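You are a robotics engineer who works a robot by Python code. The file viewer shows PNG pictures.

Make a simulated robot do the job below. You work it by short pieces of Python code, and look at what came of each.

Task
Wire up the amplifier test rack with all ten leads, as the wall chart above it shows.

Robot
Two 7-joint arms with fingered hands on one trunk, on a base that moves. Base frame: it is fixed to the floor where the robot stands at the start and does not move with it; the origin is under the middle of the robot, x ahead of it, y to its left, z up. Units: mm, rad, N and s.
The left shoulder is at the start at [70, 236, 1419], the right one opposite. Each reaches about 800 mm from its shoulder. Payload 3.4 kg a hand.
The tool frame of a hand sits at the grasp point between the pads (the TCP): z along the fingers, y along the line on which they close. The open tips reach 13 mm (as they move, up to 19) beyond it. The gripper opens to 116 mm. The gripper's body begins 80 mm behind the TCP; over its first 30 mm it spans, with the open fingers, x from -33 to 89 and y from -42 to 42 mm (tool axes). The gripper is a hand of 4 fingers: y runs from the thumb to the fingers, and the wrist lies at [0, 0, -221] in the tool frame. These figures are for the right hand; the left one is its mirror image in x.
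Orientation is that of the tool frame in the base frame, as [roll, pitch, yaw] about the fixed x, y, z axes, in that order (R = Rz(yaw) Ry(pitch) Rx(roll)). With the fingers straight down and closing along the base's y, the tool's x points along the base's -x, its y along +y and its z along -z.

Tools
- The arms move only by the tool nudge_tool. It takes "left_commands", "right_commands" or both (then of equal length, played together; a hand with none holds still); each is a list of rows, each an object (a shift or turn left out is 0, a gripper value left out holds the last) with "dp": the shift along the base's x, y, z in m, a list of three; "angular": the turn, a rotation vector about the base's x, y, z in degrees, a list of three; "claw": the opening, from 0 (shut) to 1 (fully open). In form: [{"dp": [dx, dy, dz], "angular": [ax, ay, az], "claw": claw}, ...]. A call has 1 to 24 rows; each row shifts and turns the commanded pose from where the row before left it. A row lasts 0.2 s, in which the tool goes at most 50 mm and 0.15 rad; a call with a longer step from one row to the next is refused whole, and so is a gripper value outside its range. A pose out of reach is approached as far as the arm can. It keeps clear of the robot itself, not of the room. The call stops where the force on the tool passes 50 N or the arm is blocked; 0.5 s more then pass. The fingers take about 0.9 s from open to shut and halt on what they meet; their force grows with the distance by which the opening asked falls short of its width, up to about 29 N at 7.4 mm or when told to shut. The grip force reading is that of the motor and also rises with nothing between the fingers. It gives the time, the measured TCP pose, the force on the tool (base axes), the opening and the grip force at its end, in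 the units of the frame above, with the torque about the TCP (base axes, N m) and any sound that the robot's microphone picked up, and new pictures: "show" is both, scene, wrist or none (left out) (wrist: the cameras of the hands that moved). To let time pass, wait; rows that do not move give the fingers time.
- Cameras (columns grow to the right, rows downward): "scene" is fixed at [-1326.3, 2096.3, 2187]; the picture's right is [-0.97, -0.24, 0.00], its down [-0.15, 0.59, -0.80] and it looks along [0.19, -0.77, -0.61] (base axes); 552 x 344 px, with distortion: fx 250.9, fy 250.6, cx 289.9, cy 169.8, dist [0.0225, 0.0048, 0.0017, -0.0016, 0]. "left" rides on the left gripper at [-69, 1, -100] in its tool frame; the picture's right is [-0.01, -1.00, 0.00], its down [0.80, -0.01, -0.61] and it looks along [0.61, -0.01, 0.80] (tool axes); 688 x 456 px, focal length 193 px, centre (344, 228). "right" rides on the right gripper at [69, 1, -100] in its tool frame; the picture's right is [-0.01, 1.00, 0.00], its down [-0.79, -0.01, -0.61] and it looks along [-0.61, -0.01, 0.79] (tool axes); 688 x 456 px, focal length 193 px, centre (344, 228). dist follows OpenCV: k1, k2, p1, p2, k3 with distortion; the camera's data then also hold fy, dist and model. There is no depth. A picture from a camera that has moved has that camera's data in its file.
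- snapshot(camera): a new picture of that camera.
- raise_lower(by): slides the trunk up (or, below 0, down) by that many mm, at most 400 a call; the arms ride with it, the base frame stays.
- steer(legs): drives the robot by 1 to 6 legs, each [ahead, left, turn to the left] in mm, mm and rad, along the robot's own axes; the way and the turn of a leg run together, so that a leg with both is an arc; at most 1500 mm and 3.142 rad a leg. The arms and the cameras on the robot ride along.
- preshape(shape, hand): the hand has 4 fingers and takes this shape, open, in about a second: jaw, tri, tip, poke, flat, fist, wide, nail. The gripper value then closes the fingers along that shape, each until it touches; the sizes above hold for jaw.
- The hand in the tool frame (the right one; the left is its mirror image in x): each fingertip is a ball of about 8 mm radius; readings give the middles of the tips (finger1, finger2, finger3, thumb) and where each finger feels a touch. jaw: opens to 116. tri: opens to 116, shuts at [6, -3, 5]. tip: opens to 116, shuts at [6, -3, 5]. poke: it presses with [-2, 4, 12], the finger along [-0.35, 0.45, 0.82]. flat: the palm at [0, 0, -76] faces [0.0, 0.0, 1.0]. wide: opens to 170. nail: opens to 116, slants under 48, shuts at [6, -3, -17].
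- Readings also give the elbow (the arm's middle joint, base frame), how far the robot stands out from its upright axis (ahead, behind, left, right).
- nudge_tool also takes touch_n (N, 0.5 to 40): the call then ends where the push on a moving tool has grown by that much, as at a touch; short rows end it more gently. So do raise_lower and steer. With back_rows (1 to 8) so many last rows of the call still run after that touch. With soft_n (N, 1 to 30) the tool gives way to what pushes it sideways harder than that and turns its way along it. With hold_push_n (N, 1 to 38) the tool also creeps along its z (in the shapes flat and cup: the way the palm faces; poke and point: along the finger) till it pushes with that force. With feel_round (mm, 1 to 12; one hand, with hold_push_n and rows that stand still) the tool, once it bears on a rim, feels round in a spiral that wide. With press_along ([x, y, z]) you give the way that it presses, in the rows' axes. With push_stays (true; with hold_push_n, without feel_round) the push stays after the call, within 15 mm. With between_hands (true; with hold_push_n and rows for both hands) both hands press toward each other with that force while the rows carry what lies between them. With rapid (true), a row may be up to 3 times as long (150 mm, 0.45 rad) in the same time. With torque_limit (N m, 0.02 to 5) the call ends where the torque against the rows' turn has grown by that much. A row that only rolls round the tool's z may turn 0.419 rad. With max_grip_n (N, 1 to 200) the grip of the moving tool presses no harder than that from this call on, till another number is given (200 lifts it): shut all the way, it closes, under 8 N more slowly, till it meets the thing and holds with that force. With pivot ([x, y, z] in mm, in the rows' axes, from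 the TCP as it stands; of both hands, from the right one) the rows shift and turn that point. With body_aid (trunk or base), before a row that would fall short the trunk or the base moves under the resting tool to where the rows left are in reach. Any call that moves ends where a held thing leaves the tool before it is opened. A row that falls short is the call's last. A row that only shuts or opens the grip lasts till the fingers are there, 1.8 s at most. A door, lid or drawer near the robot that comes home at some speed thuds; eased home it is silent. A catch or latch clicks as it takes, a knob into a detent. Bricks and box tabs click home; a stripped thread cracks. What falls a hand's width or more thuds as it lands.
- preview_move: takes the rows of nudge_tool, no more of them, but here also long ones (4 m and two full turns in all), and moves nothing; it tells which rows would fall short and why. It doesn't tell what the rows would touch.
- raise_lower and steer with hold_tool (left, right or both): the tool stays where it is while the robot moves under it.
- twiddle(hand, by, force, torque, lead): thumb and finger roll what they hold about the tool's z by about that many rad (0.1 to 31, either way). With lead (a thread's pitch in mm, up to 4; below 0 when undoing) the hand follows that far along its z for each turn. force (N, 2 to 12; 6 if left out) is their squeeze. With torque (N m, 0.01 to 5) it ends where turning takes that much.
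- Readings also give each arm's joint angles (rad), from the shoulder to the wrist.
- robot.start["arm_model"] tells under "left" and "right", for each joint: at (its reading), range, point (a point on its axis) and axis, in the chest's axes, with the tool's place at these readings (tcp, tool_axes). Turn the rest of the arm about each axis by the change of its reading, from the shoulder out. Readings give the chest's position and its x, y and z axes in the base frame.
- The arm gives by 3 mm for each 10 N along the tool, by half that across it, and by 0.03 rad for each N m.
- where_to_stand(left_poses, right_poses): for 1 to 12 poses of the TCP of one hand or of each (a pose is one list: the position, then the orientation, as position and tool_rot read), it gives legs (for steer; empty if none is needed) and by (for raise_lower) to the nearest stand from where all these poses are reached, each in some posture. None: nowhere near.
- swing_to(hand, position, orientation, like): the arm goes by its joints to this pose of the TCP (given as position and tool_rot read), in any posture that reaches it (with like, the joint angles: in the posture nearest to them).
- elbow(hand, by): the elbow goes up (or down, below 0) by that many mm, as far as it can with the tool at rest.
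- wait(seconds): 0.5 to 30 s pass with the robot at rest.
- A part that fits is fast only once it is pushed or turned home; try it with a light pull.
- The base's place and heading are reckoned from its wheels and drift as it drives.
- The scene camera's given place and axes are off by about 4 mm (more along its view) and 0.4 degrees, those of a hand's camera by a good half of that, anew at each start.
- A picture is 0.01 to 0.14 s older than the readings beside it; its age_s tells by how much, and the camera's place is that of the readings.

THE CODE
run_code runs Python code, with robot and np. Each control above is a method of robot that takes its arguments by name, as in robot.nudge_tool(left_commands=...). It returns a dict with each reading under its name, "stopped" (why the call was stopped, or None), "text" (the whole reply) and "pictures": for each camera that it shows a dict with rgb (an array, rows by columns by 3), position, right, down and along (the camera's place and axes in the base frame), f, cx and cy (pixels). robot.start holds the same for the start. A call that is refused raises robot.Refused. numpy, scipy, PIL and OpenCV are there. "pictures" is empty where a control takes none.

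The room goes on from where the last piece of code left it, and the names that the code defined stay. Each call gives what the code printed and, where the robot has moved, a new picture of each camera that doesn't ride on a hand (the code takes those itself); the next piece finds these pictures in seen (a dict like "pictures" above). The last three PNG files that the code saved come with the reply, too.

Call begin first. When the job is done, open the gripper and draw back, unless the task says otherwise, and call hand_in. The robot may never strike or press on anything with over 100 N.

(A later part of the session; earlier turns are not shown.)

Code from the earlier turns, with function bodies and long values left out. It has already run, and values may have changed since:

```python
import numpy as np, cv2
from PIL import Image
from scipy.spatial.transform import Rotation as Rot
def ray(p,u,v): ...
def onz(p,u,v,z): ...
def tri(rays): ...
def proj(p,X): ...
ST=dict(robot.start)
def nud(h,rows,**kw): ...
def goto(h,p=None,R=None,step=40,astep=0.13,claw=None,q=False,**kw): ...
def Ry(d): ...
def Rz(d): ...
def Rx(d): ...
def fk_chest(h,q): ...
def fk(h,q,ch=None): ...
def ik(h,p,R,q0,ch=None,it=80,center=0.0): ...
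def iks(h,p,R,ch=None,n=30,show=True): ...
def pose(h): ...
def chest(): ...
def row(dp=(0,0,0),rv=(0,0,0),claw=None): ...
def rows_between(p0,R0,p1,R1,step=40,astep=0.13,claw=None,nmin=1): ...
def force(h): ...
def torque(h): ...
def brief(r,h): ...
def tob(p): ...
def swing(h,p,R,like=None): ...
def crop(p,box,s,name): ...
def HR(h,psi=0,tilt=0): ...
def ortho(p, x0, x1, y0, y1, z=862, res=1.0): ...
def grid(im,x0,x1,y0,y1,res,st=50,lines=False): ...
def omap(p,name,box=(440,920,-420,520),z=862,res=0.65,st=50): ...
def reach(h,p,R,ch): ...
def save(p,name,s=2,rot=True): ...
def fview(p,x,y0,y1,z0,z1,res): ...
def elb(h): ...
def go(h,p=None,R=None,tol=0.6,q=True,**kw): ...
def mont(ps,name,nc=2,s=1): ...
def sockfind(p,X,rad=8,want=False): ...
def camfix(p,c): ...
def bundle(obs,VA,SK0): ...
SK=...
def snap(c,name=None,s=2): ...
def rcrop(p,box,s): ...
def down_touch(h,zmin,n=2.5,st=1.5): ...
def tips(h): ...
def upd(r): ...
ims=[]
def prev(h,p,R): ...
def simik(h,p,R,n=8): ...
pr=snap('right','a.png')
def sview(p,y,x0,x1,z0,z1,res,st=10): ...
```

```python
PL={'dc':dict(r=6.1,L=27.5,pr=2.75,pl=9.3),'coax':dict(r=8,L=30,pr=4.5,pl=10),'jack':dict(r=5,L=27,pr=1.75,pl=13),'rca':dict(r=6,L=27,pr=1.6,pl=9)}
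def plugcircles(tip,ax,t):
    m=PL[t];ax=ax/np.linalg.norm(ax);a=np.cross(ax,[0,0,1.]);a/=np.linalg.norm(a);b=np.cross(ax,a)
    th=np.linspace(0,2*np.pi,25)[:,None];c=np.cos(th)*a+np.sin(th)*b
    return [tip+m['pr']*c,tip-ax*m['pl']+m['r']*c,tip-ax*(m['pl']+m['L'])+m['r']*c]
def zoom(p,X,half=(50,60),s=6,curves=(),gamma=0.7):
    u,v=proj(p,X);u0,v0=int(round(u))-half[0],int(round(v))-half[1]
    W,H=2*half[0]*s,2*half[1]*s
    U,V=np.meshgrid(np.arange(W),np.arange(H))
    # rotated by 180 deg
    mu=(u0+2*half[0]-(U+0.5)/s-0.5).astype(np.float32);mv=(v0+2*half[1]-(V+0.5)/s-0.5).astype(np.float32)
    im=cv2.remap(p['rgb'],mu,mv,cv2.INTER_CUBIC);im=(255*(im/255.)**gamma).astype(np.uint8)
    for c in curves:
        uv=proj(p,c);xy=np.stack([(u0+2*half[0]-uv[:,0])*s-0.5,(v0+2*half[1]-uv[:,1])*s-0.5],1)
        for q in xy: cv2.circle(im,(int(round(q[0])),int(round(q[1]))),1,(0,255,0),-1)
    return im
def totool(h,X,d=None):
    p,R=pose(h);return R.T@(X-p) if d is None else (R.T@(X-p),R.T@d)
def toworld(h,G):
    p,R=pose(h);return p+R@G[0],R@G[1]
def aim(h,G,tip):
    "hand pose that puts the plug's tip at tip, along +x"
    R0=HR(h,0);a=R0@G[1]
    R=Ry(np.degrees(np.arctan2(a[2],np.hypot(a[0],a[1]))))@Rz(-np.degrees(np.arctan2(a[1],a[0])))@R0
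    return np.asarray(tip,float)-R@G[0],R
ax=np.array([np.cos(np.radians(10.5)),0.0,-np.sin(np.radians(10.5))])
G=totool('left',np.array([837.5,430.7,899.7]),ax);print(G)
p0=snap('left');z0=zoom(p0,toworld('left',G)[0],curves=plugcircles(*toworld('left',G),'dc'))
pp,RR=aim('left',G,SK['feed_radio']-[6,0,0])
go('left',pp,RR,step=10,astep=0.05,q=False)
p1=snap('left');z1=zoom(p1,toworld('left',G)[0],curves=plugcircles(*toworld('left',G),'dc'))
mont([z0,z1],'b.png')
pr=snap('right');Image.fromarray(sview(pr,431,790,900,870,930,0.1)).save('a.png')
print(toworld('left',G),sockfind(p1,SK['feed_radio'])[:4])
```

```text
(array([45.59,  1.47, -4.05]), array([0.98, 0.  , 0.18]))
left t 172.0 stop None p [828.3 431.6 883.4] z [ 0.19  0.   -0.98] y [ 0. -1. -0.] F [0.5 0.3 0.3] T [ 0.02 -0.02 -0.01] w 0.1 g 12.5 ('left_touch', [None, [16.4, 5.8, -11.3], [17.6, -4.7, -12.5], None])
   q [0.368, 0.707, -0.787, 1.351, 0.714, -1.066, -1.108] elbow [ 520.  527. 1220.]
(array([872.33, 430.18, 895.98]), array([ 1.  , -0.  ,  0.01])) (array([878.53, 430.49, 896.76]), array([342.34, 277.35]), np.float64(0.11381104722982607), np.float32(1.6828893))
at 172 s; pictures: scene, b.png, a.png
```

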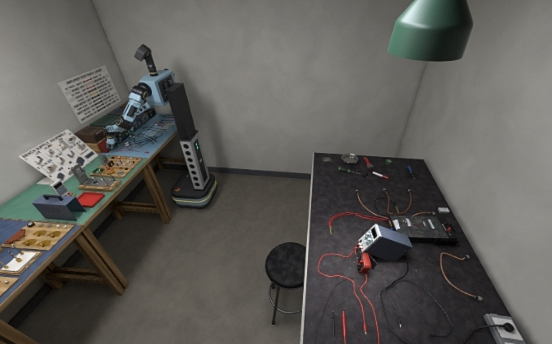

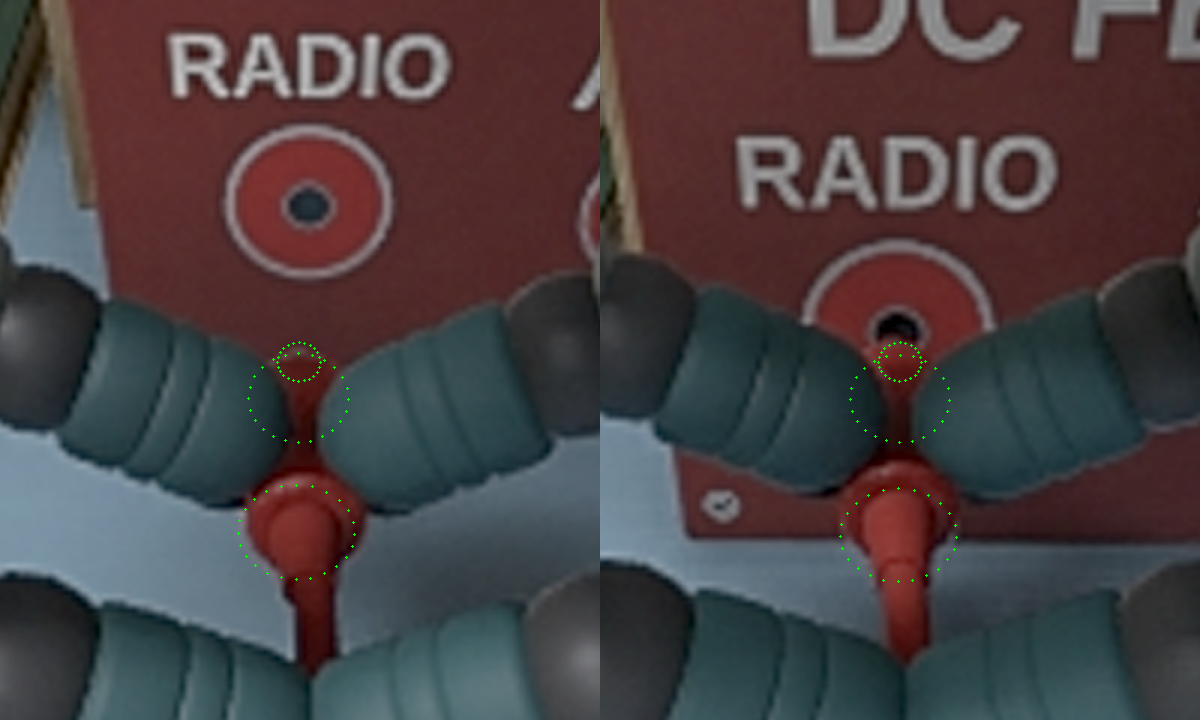

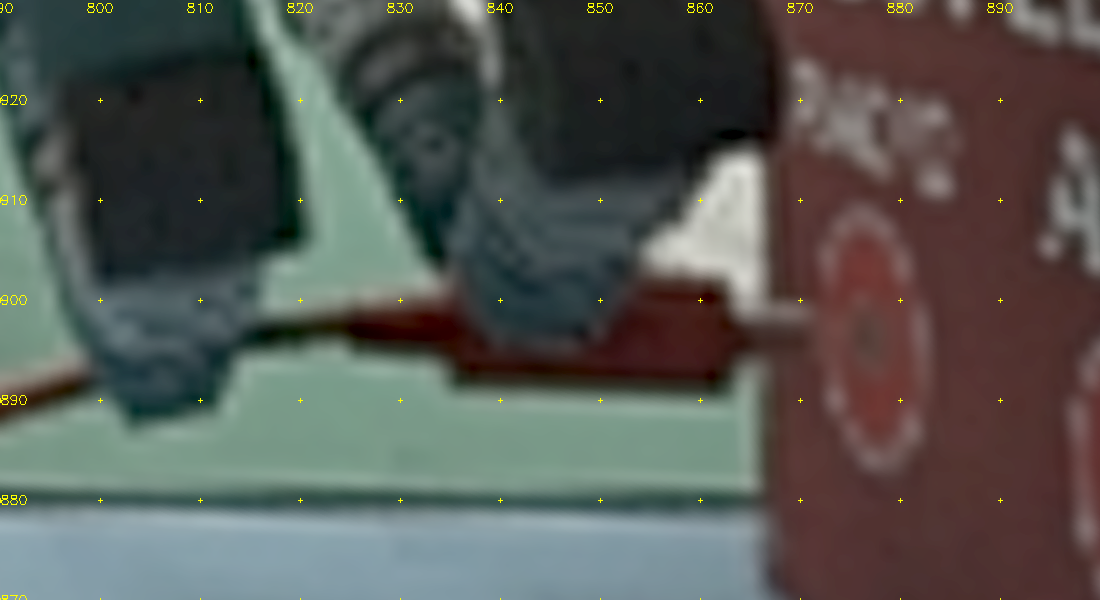

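```python
def push(h,d,n=6,st=1.0,**kw):
    k=int(np.ceil(abs(d)/st));r=nud(h,[row([d/k,0,0])]*k,touch_n=n,**kw);brief(r,h);return r
r=push('left',8,4);print(toworld('left',G))
p1=snap('left');z0=zoom(p1,toworld('left',G)[0],curves=plugcircles(*toworld('left',G),'dc'))
if not r['stopped']:
    r=push('left',9,7);print(toworld('left',G))
print([k for k in r])
p1=snap('left');z1=zoom(p1,toworld('left',G)[0],curves=plugcircles(*toworld('left',G),'dc'))
mont([z0,z1],'b.png')
pr=snap('right');Image.fromarray(sview(pr,431,790,900,870,930,0.1)).save('a.png')
```

```text
left t 173.9 stop None p [834.  431.3 884. ] z [ 0.19  0.   -0.98] y [ 0. -1. -0.] F [-3.   0.3  0. ] T [ 0.02 -0.05  0.02] w 0.1 g 12.1 ('left_touch', [None, [18.8, 6.4, -10.8], [20.6, -4.7, -11.2], None])
(array([878.06, 429.86, 896.54]), array([ 1., -0.,  0.]))
left t 176.3 stop stopped in row 9 (left hand): the force on the tool changed by as much as was asked; the commanded pose now lies on the row's line, as far along as the tool got p [839.9 430.2 884.1] z [ 0.19  0.   -0.98] y [ 0. -1. -0.] F [-2.9  1.1  0.3] T [ 0.04 -0.07  0.02] w 0.1 g 11.9 ('left_touch', [None, [18.2, 5.6, -11.3], [21.7, -5.4, -13.0], None])
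(array([883.96, 428.81, 896.68]), array([ 1.  , -0.  ,  0.01]))
['stopped', 'text', 'time_s', 'left_position', 'left_tool_rot', 'left_wrist_force', 'left_torque', 'left_width', 'left_grip_force', 'left_shape', 'left_fingertips', 'left_touch', 'left_joint angles', 'left_elbow', 'right_position', 'right_tool_rot', 'right_wrist_force', 'right_torque', 'right_width', 'right_grip_force', 'right_shape', 'right_fingertips', 'right_joint angles', 'right_elbow', "left joints allow a turn about the tool's z of", 'trunk travel left (down, up)', 'robot x, y, heading', 'stands out', 'chest position', 'chest axes', 'stopped in row 9 (left hand)', 'pictures']
at 176 s; pictures: scene, b.png, a.png
```

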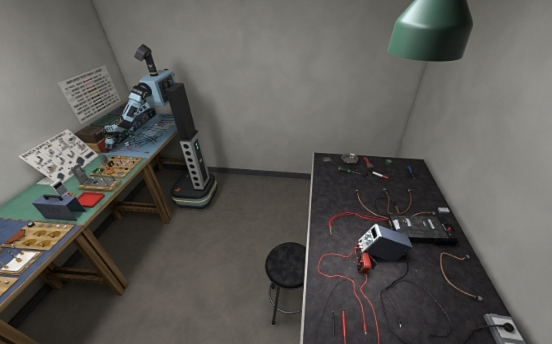

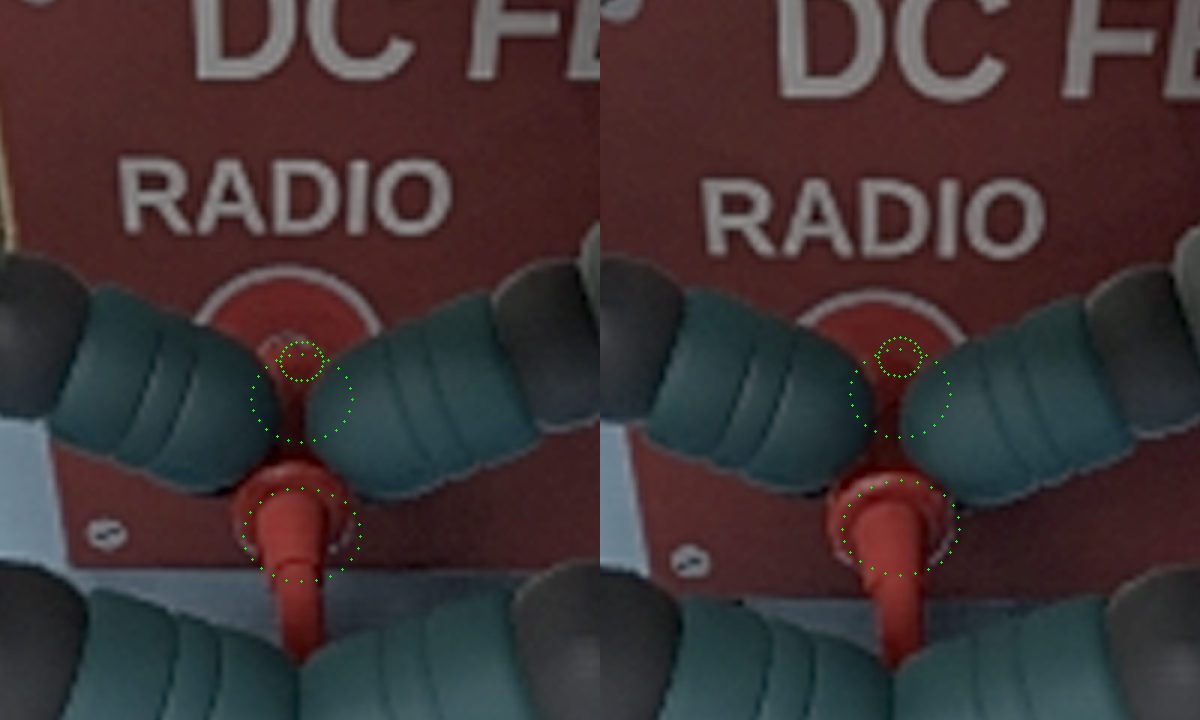

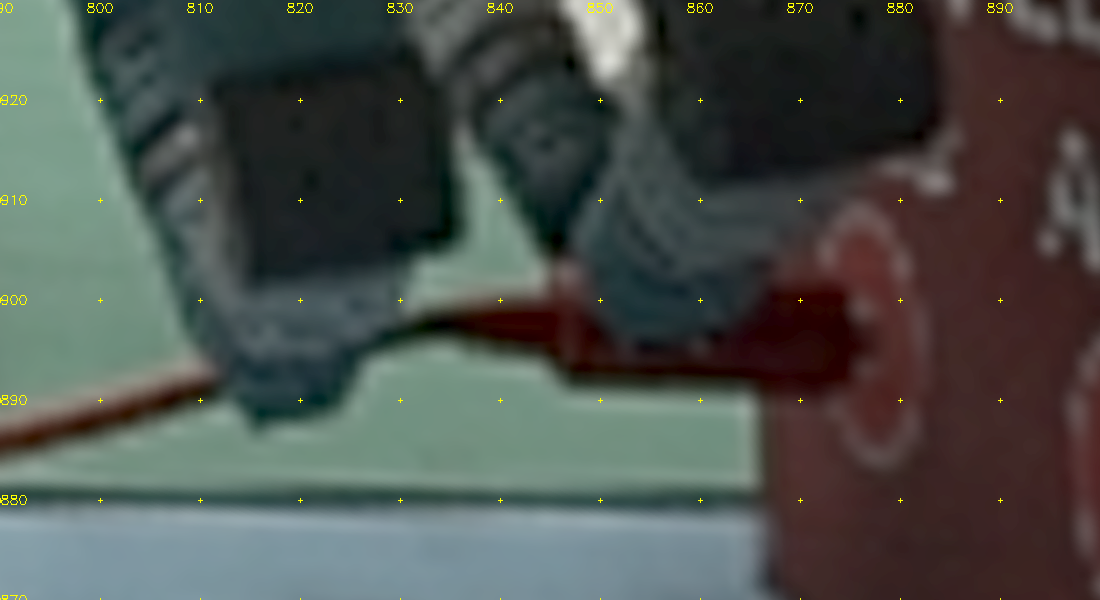

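```python
def brief(r,h):
    p,R=pose(h);st=r.get('stopped')
    if st: st=st.split(';')[0]
    print(h,'t',r.get('time_s'),'STOP:'+st if st else '','p',p.round(1),'z',R[:,2].round(2),'y',R[:,1].round(2),'F',force(h).round(1),'w',r.get(h+'_width'),'g',r.get(h+'_grip_force'),*[(k,v) for k,v in r.items() if any(w in k for w in('sound','hear','micro','click','short','felt'))])
nud('left',[row([0,1.3,0])])
for i in range(3):
    r=nud('left',[row([1,0,0]),row([1,0,0]),row(),row()],touch_n=14);brief(r,'left');tips('left')
    ex=[l for l in r['text'].split('\n') if not l.startswith(('left','right','chest','trunk','robot','stands','time'))];print(ex)
    if r['stopped'] or force('left')[0]<-12: break
p1=snap('left');z1=zoom(p1,toworld('left',G)[0],curves=plugcircles(*toworld('left',G),'dc'))
mont([z0,z1],'b.png')
pr=snap('right');Image.fromarray(sview(pr,431,790,900,870,930,0.1)).save('a.png')
```

```text
left t 177.5  p [839.1 430.4 883.7] z [ 0.19 -0.   -0.98] y [-0. -1.  0.] F [-9.  -2.1  0. ] w 0.1 g 11.8
   tips [[-19.1, 7.1, -18.5], [18.8, 10.1, -18.5], [19.3, -8.9, -19.1], [-19.5, -5.0, -18.0]] touch [None, [19.8, 6.1, -11.4], [20.3, -5.1, -13.0], None]
[]
left t 178.5  p [839.4 430.3 883.9] z [ 0.19 -0.   -0.98] y [ 0. -1.  0.] F [-11.1  -0.2   1.3] w 0.1 g 11.8
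   tips [[-19.1, 7.1, -18.5], [18.8, 10.1, -18.5], [18.8, -7.6, -19.4], [-19.5, -5.0, -18.0]] touch [None, [19.5, 5.3, -10.6], [21.2, -5.3, -13.3], None]
[]
left t 179.5  p [841.7 430.7 885.3] z [ 0.19  0.   -0.98] y [-0. -1. -0.] F [-13.3  -2.2   1.1] w 0.1 g 12.0
   tips [[-19.1, 7.1, -18.5], [18.8, 10.1, -18.5], [19.0, -7.7, -20.8], [-19.1, -5.0, -16.9]] touch [None, [20.1, 5.7, -11.5], [18.6, -4.8, -13.1], None]
[]
at 180 s; pictures: scene, b.png, a.png
```

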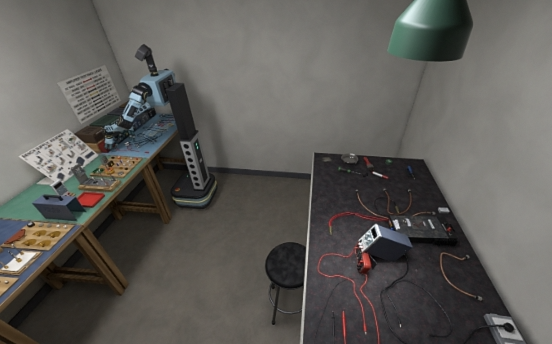

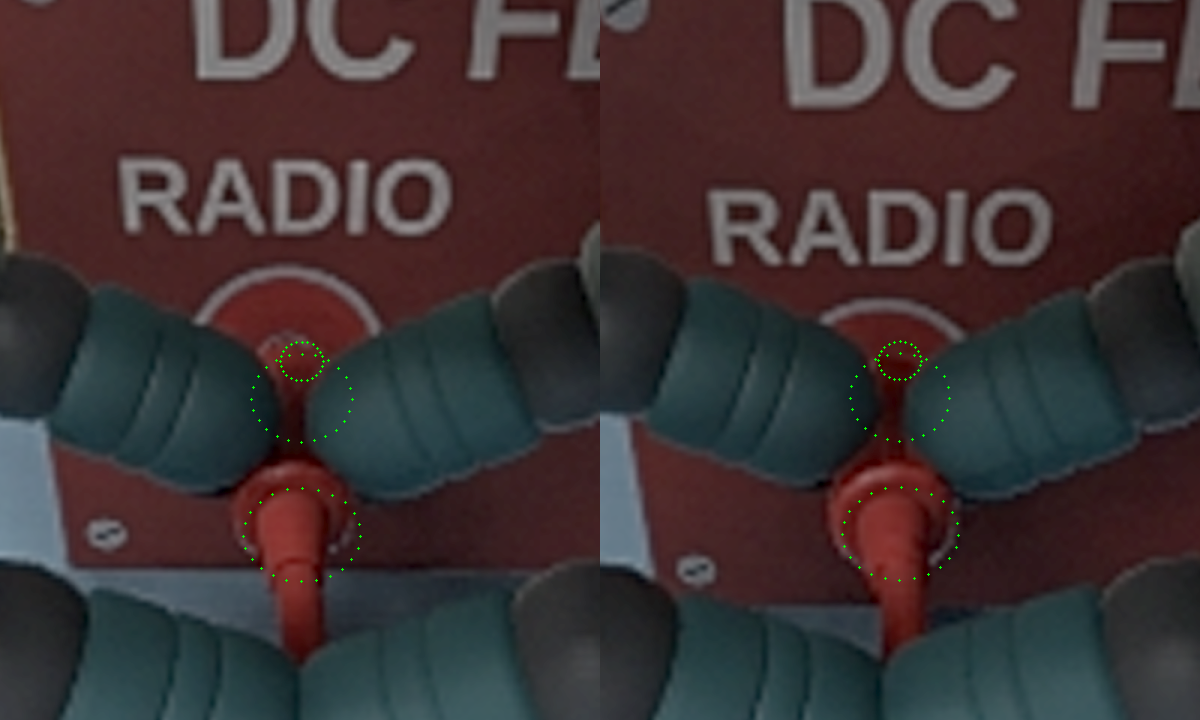

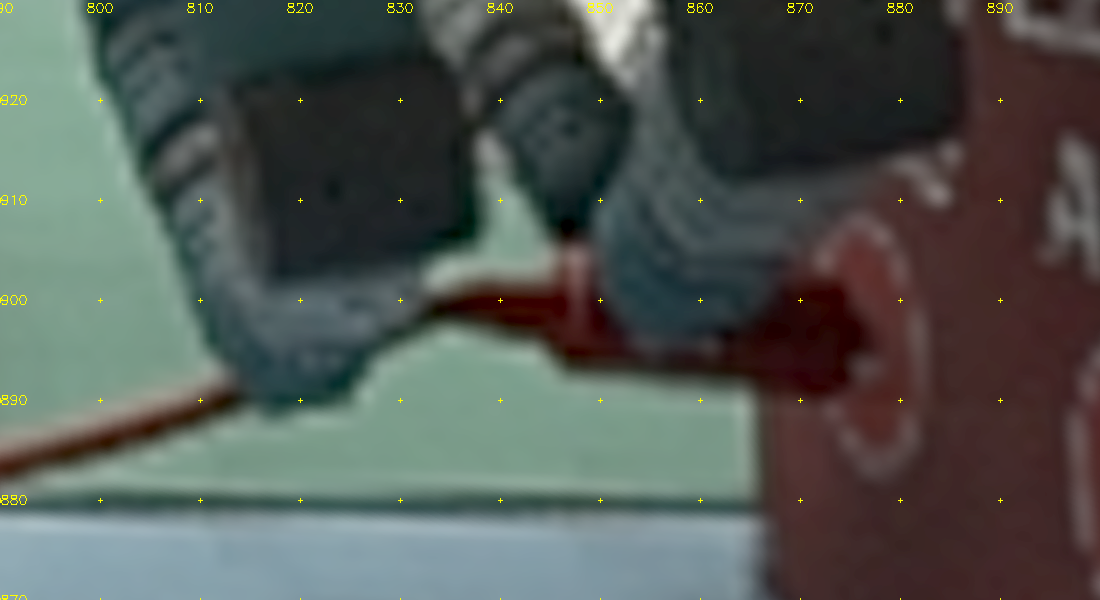

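```python
def extra(r): return [l for l in r['text'].split('\n') if not l.startswith(('left_','right_','left joints','right joints','chest','trunk','robot','stands','time'))]
for i in range(8):
    r=nud('left',[row([-1,0,-0.3 if i<3 else 0]),row(),row(),row()]);brief(r,'left')
    if extra(r): print(extra(r))
    if force('left')[0]>3.5: break
p1=snap('left');z1=zoom(p1,toworld('left',G)[0],curves=plugcircles(*toworld('left',G),'dc'))
mont([z0,z1],'b.png')
pr=snap('right');Image.fromarray(sview(pr,431,790,900,870,930,0.1)).save('a.png')
```

```text
left t 180.4  p [841.9 430.7 884.9] z [ 0.19  0.   -0.98] y [-0. -1. -0.] F [-11.7  -1.2   2.4] w 0.1 g 12.1
left t 181.3  p [842.7 431.5 884.5] z [ 0.19  0.   -0.98] y [ 0. -1. -0.] F [-9.3 -0.2  2.5] w 0.1 g 12.3
left t 182.2  p [842.6 431.4 884.5] z [ 0.19  0.   -0.98] y [ 0. -1. -0.] F [-7.1  0.   3.1] w 0.1 g 11.8
left t 183.1  p [842.6 431.5 884.4] z [ 0.19  0.   -0.98] y [-0. -1. -0.] F [-3.6 -0.3  2. ] w 0.1 g 11.6
left t 184.0  p [840.6 431.3 883.3] z [ 0.19  0.   -0.98] y [ 0. -1. -0.] F [-2.6 -1.1  1.5] w 0.1 g 12.0
left t 184.9  p [839.7 431.1 883.4] z [ 0.19 -0.   -0.98] y [ 0. -1.  0.] F [-1.  -1.6 -0.9] w 0.1 g 11.8
left t 185.8  p [839.1 431.3 884. ] z [ 0.19 -0.   -0.98] y [ 0. -1.  0.] F [ 0.4 -0.5 -0.1] w 0.1 g 12.1
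left t 186.7  p [839.  431.5 883.9] z [ 0.19  0.   -0.98] y [ 0. -1. -0.] F [ 2.8 -0.6 -0.1] w 0.1 g 11.9
at 187 s; pictures: scene, b.png, a.png
```

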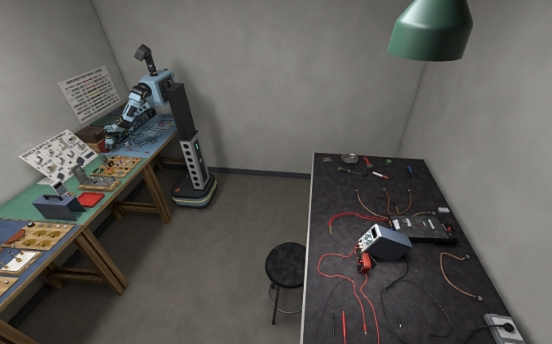

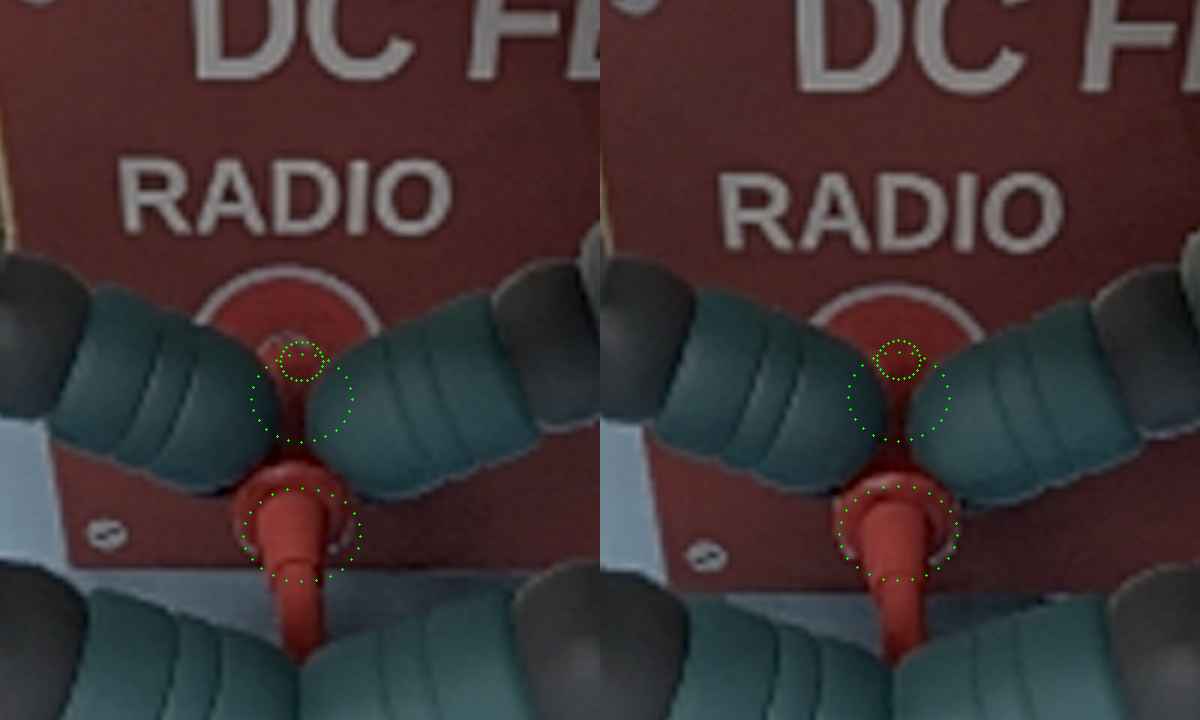

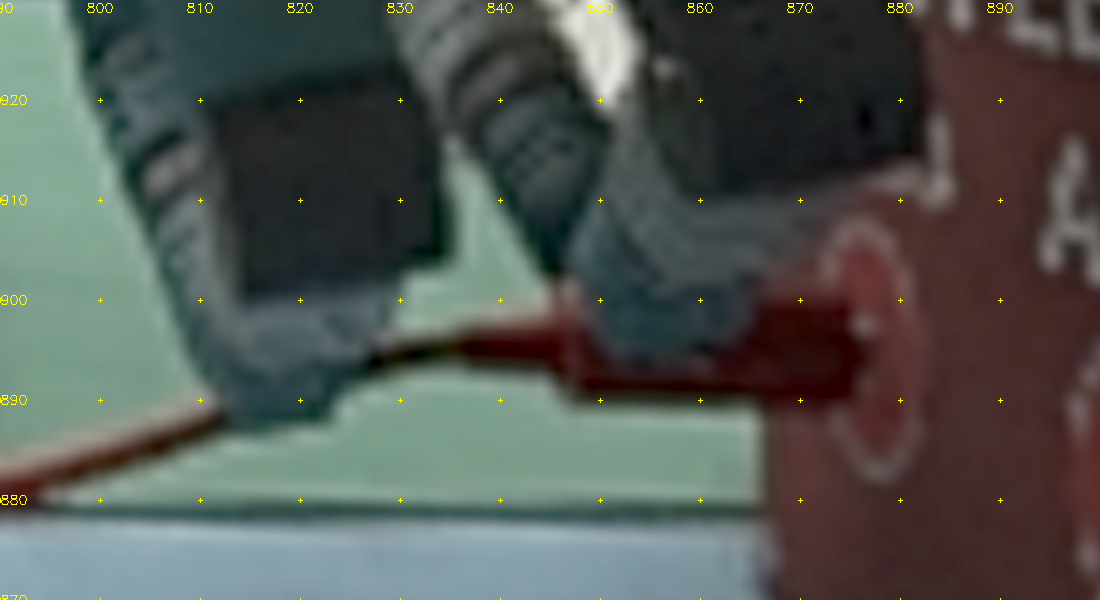

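```python
nud('left',[row([1,0,0.8])])
r=nud('left',[row(claw=0.1),row(claw=0.2),row()]);brief(r,'left');print(extra(r))
pp,RR=pose('left')
go('left',pp+[-3,0,25],RR,tol=3)
upd(robot.preshape(shape='jaw',hand='left'))
r=nud('left',[row(claw=0.22)])
go('left',[838,431.3,925],HR('left',0,0),q=False)
p1=snap('left');save(p1,'b.png')
pr=snap('right');Image.fromarray(sview(pr,431,790,900,870,930,0.1)).save('a.png')
Gw=(SK['feed_radio']+[9.3,0,0],np.array([1.,0,0]))
Image.fromarray(zoom(p1,SK['feed_radio'],half=(50,50),s=8,curves=plugcircles(*Gw,'dc'))).save('c.png')
```

```text
left t 188.7  p [839.1 431.4 883.9] z [ 0.19  0.   -0.98] y [ 0. -1. -0.] F [-0.7 -0.3  0.5] w 23.2 g 0.1
[]
left t 194.3  p [839.  431.6 926.1] z [-0. -0. -1.] y [ 0. -1.  0.] F [0.5 0.6 0.2] w 25.0 g 0.1
   q [0.538, 0.656, -0.784, 1.255, 0.85, -1.351, -1.206] elbow [ 554.  516. 1233.]
at 194 s; pictures: scene, b.png, a.png, c.png
```

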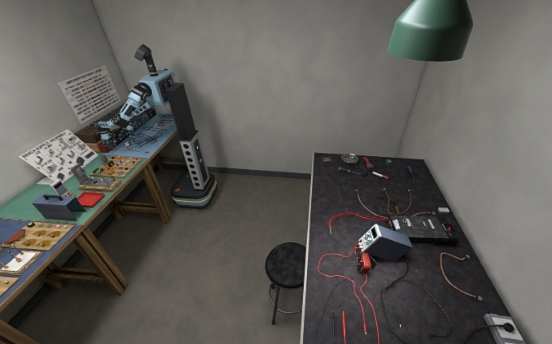

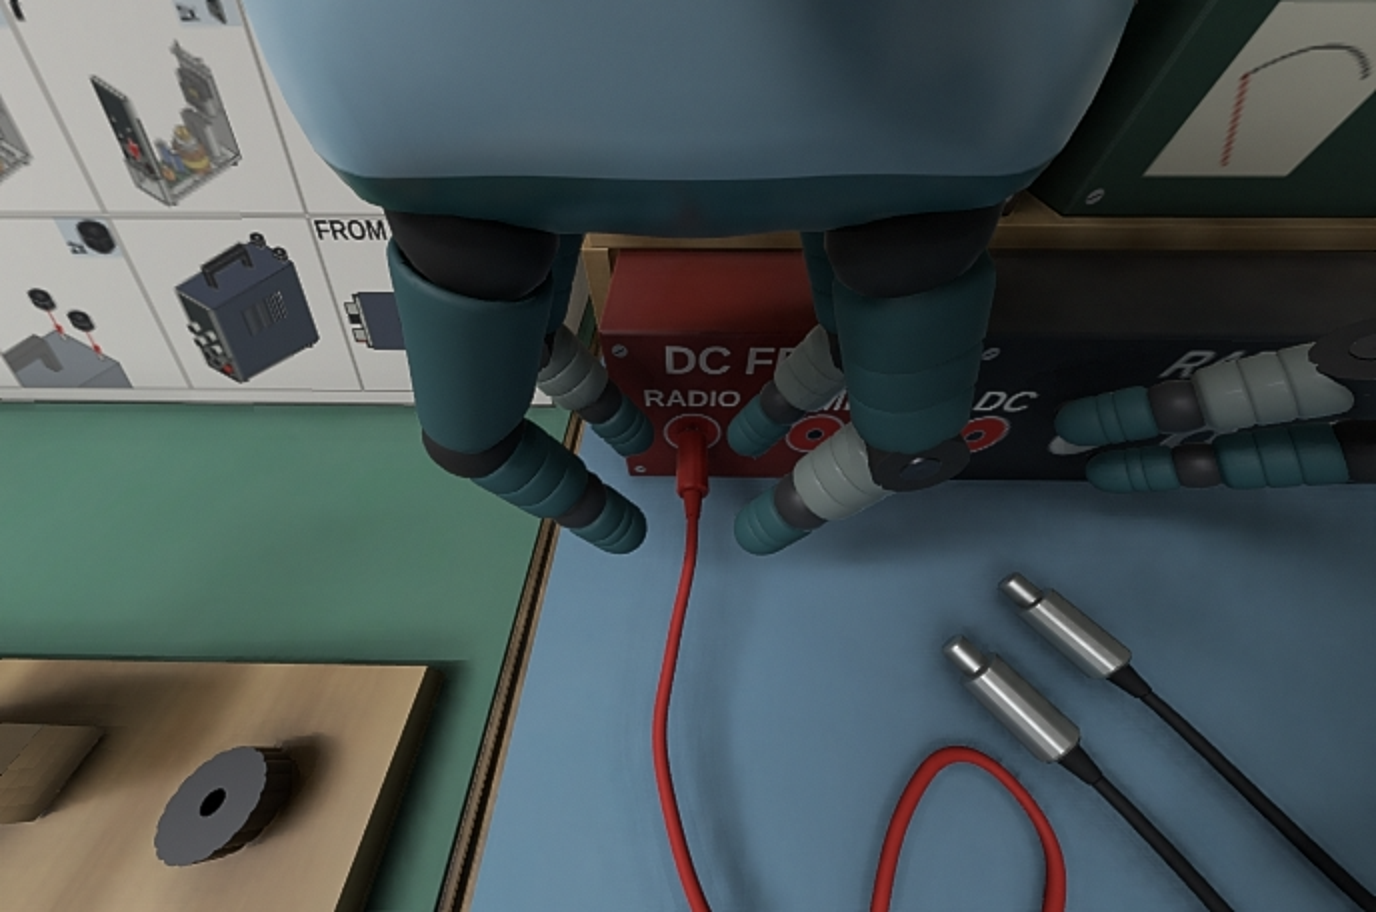

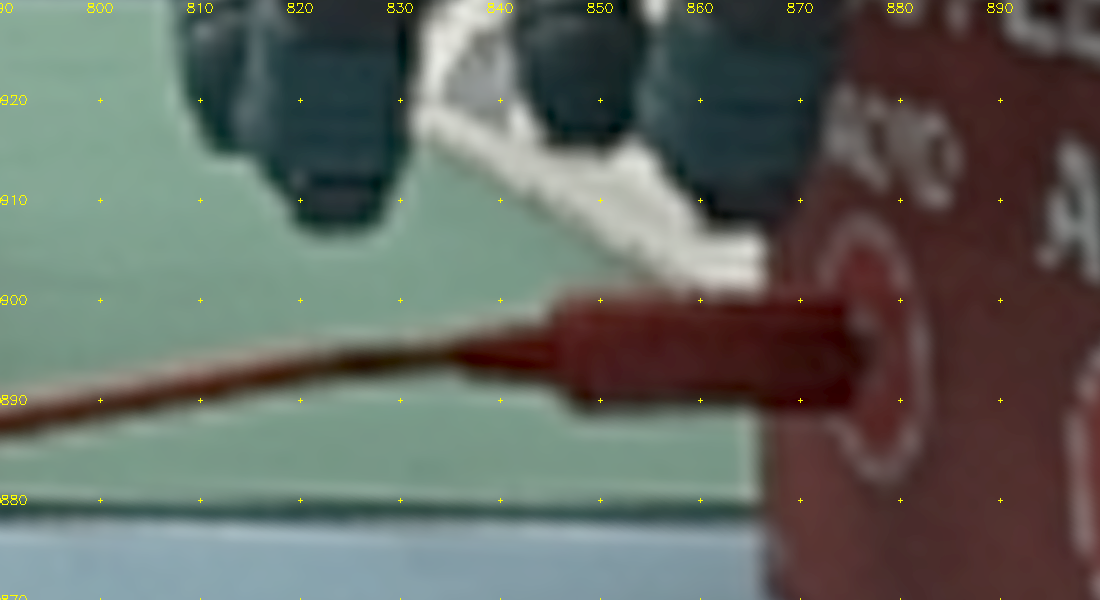

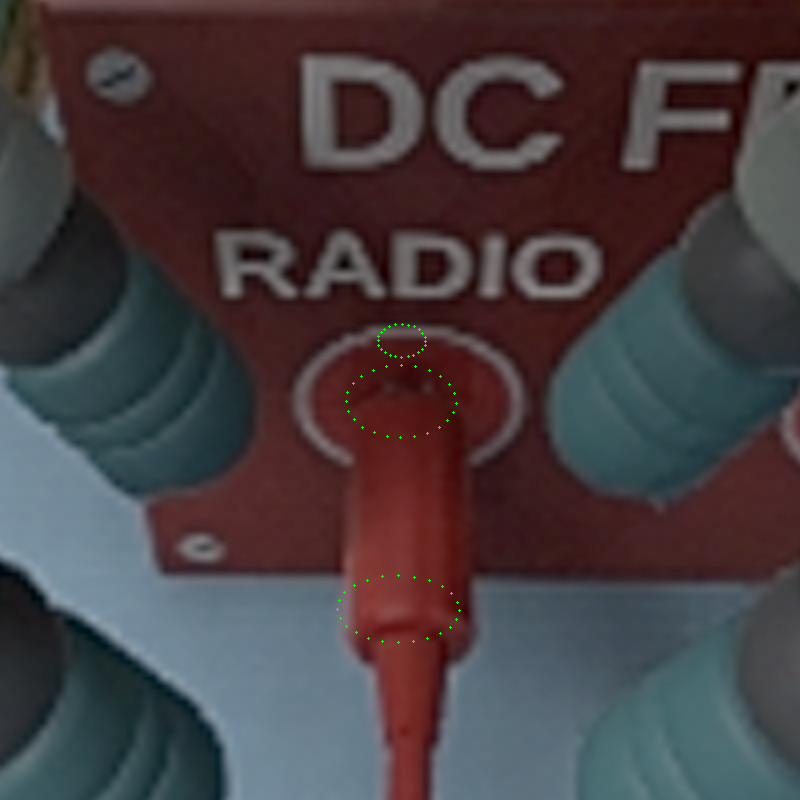

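```python
go('left',[836,431,900.5],HR('left',0,0),q=False)
r=nud('left',[row(claw=0.14),row(claw=0.1),row(claw=0.0)]+[row()]*3,max_grip_n=200);brief(r,'left');tips('left');print(extra(r))
ims=[]
pr=snap('right');ims.append(sview(pr,431,820,890,880,915,0.11))
for i in range(8):
    r=nud('left',[row([1,0,0]),row([1,0,0]),row(),row(),row()]);brief(r,'left')
    if extra(r): print(extra(r))
    if i in(2,4): pr=snap('right');ims.append(sview(pr,431,820,890,880,915,0.11))
    if r['stopped'] or force('left')[0]<-22 or pose('left')[0][0]>843: break
tips('left')
pr=snap('right');ims.append(sview(pr,431,820,890,880,915,0.11))
mont(ims,'a.png',2)
```

```text
left t 196.0  p [835.7 430.2 899.1] z [ 0.  0. -1.] y [-0.01 -1.   -0.  ] F [ 0.   0.  -0.2] w 25.0 g 0.1
   q [0.525, 0.614, -0.803, 1.175, 0.824, -1.283, -1.232] elbow [ 556.  504. 1225.]
left t 197.7  p [836.  430.2 899. ] z [ 0.01  0.   -1.  ] y [-0.01 -1.   -0.  ] F [-0.2  1.   0.3] w 13.5 g 29.0
   tips [[-19.6, 6.4, 1.0], [19.2, 9.9, 1.7], [18.9, -10.8, 3.3], [-18.4, -8.7, 1.9]] touch [None, [17.5, 5.5, 1.5], [19.1, -6.4, 4.2], None]
[]
left t 198.8  p [835.9 430.8 899.3] z [ 0.  0. -1.] y [-0.01 -1.   -0.  ] F [-5.7  0.5  0. ] w 13.5 g 29.0
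left t 199.9  p [837.2 429.3 898.8] z [ 0.  0. -1.] y [-0.01 -1.   -0.  ] F [-8.3  0.7 -0.2] w 13.5 g 29.4
left t 201.0  p [838.7 430.4 898. ] z [ 0.  0. -1.] y [-0.01 -1.   -0.  ] F [-9.2  2.   0.2] w 13.5 g 29.1 ('heard', 'snap')
['heard: snap']
left t 202.1  p [839.  430.3 897.7] z [ 0.  0. -1.] y [-0.01 -1.   -0.  ] F [-10.4   1.7  -0.6] w 13.5 g 28.5
left t 203.2  p [840.  429.4 899. ] z [-0.    0.01 -1.  ] y [-0.01 -1.   -0.01] F [-15.    1.5   0.6] w 13.5 g 28.7
left t 204.3  p [840.3 429.3 898.8] z [-0.  0. -1.] y [-0.01 -1.   -0.  ] F [-19.4   2.5   1.7] w 13.5 g 28.8
left t 205.4  p [840.4 429.4 899.1] z [-0.01  0.01 -1.  ] y [-0.   -1.   -0.01] F [-21.7   2.4   0.2] w 13.4 g 28.9
left t 206.5  p [840.6 430.9 899.6] z [-0.01  0.01 -1.  ] y [-0.   -1.   -0.01] F [-25.6   0.6   1.3] w 13.5 g 28.9
   tips [[-19.6, 6.4, 1.0], [19.2, 9.9, 1.7], [19.1, -12.1, 2.3], [-19.3, -7.8, 2.0]] touch [None, [18.5, 4.9, 1.6], [19.0, -7.4, 2.5], None]
at 207 s; pictures: scene, a.png
```

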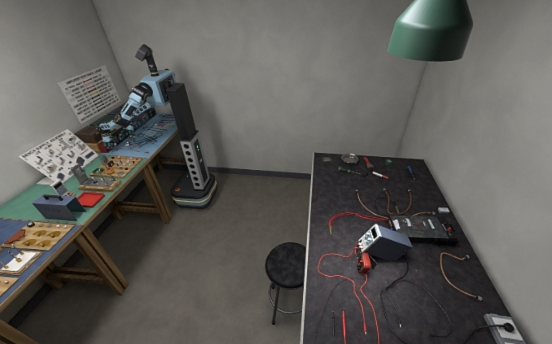

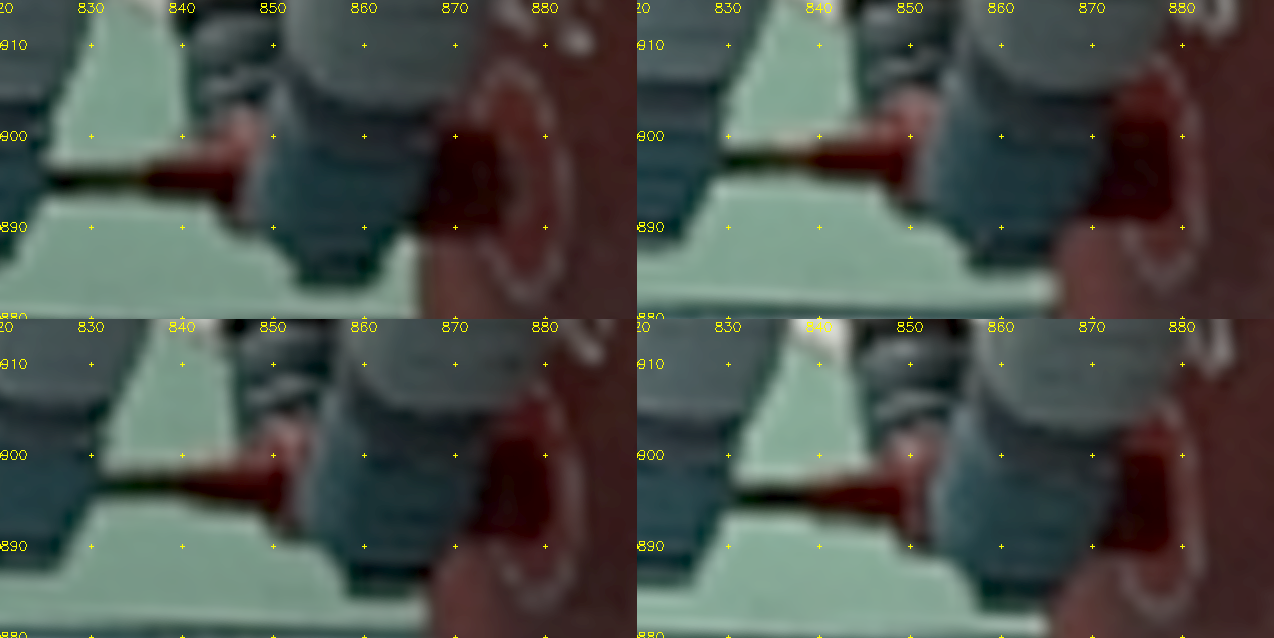

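```python
def relax(h,target=0.0,maxn=8):
    for i in range(maxn):
        f=force(h)[0]
        if abs(f-target)<1.3: break
        d=np.clip((f-target)/2.6,-4,4)
        r=nud(h,[row([d,0,0]),row(),row(),row()])
        if extra(r): print(extra(r))
    brief(ST,h)
def brief(r,h):
    p,R=pose(h);st=r.get('stopped')
    if st: st=st.split(';')[0]
    print(h,'t',r.get('time_s'),'STOP:'+st if st else '','p',p.round(1),'z',R[:,2].round(2),'y',R[:,1].round(2),'F',force(h).round(1),'w',r.get(h+'_width'),'g',r.get(h+'_grip_force'))
HEARD=[]
def upd(r):
    if 'time_s' in r:
        for h in('left','right'): ST.pop(h+'_touch',None)
    if 'heard' in r: print('   >>> heard',r['heard'],'at',r.get('time_s'));HEARD.append((r.get('time_s'),r['heard']))
    for k,v in r.items():
        if k not in('pictures','heard'): ST[k]=v
    return r
relax('left',0);relax('left',3);relax('left',0)
r=nud('left',[row(claw=0.12),row(claw=0.22),row()]);brief(r,'left')
go('left',[838,431.3,926],HR('left',0,0),q=False)
p1=snap('left')
Image.fromarray(zoom(p1,SK['feed_radio'],half=(50,50),s=8,curves=plugcircles(*Gw,'dc'))).save('c.png')
pr=snap('right');Image.fromarray(sview(pr,431,790,900,870,930,0.1)).save('a.png')
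```

```text
left t 210.1  p [838.4 429.7 898.3] z [ 0.  0. -1.] y [-0.01 -1.   -0.  ] F [0.1 2.4 0.5] w 13.4 g 29.4
left t 211.0  p [838.3 429.7 898.2] z [ 0.01  0.   -1.  ] y [-0.01 -1.   -0.  ] F [3.6 2.3 0.2] w 13.4 g 29.0
left t 212.8  p [838.3 429.6 898.5] z [ 0.  0. -1.] y [-0.01 -1.   -0.  ] F [ 0.1  2.6 -0.5] w 13.4 g 29.3
left t 214.0  p [838.7 429.2 899.5] z [ 0.  0. -1.] y [-0.01 -1.   -0.  ] F [ 0.1 -0.3  0.6] w 26.7 g 0.1
left t 215.9  p [839.3 432.8 926.7] z [ 0.  0. -1.] y [ 0. -1. -0.] F [-0.4  0.3 -0.4] w 26.6 g 0.0
   q [0.534, 0.656, -0.778, 1.262, 0.843, -1.351, -1.203] elbow [ 555.  513. 1229.]
at 216 s; pictures: scene, c.png, a.png
```

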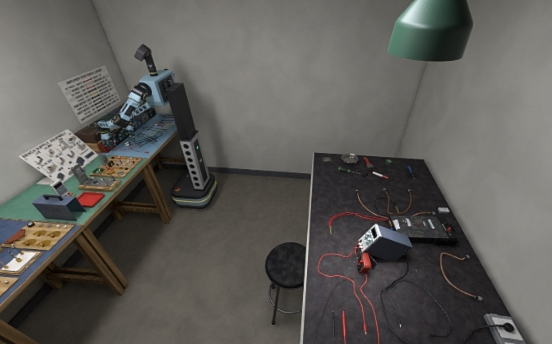

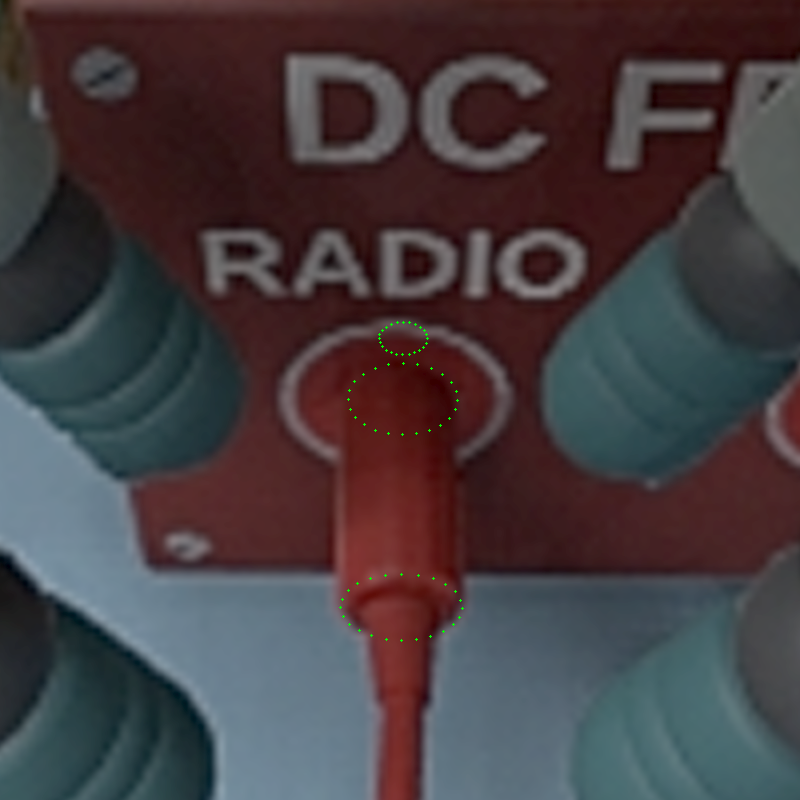

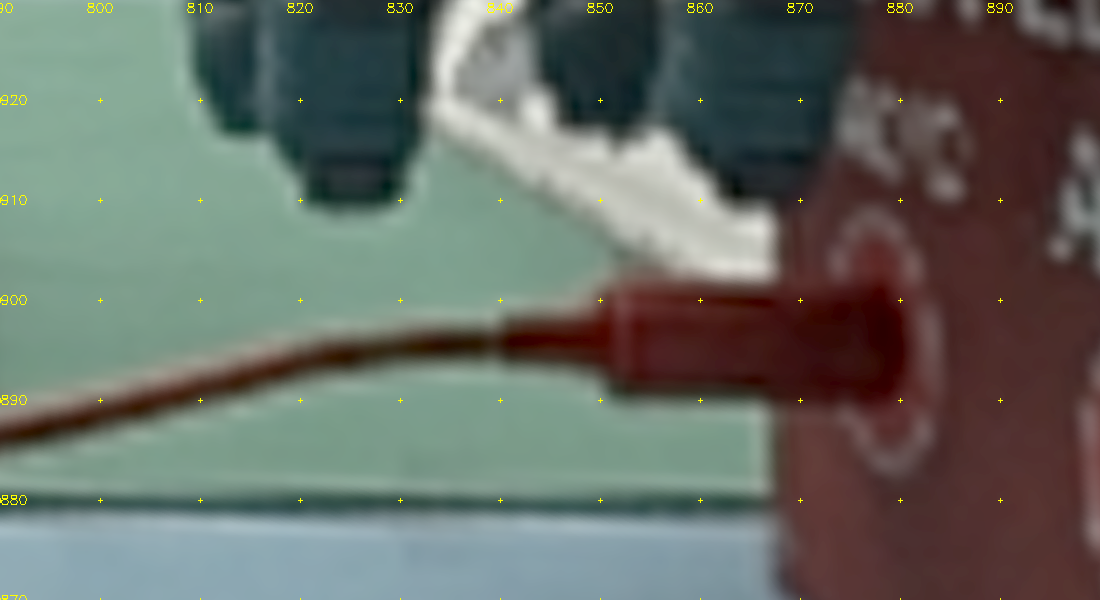

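```python
def opener(h,shape='jaw',c=None):
    upd(robot.preshape(shape=shape,hand=h))
    if c is not None: nud(h,[row(claw=c)])
def mosaic(ps,name,box=(460,890,-420,510),z=862,res=0.65,st=50):
    x0,x1,y0,y1=box
    xs=np.arange(x1,x0,-res);ys=np.arange(y1,y0,-res)
    Y,X=np.meshgrid(ys,xs);W=np.stack([X,Y,np.full_like(X,z,dtype=float)],-1)
    best=np.full(X.shape,1e9);out=np.zeros(X.shape+(3,),np.uint8)
    for p in ps:
        uv=proj(p,W);d=W-p['position'];u,v=uv[...,0],uv[...,1]
        ok=(d@p['along']>1)&(u>2)&(u<686)&(v>2)&((v<168)|((v<260)&((u<140)|(u>548))))
        c=np.linalg.norm(d,axis=-1)**2/np.abs(d[...,2]);c[~ok]=1e9
        im=ortho(p,*box,z,res).astype(float)
        ref=p['rgb'][20:160,200:490].reshape(-1,3);im=np.clip(im*(150/np.percentile(ref[:,2],70)),0,255)
        m=c<best;out[m]=im[m];best[m]=c[m]
    Image.fromarray(grid(out,*box,res,st)).save(name)
def scan(h,pts,z=975):
    out=[]
    for x,y in pts:
        r=goto(h,[x,y,z],HR(h,0,0),q=True)
        if r['stopped']: break
        out.append(snap(h))
    return out
go('left',[800,431,975],HR('left'),tol=5,claw=1.0)
go('right',[760,170,985],HR('right',40,20),tol=5)
go('right',[740,0,975],HR('right'),tol=5)
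M=scan('left',[(800,300),(820,200),(700,200),(700,330),(590,330),(600,220)])
go('left',[680,420,1000],HR('left'),tol=5)
M+=scan('right',[(820,60),(820,-80),(815,-230),(690,-230),(700,-80),(700,60),(590,40),(590,-120)])
print(elb('right'))
mosaic(M,'a.png',box=(470,890,-10,500),res=0.4)
mosaic(M,'b.png',box=(470,890,-420,130),res=0.4)
```

```text
[ 409.47 -350.69 1290.8 ]
at 244 s; pictures: scene, a.png, b.png
```

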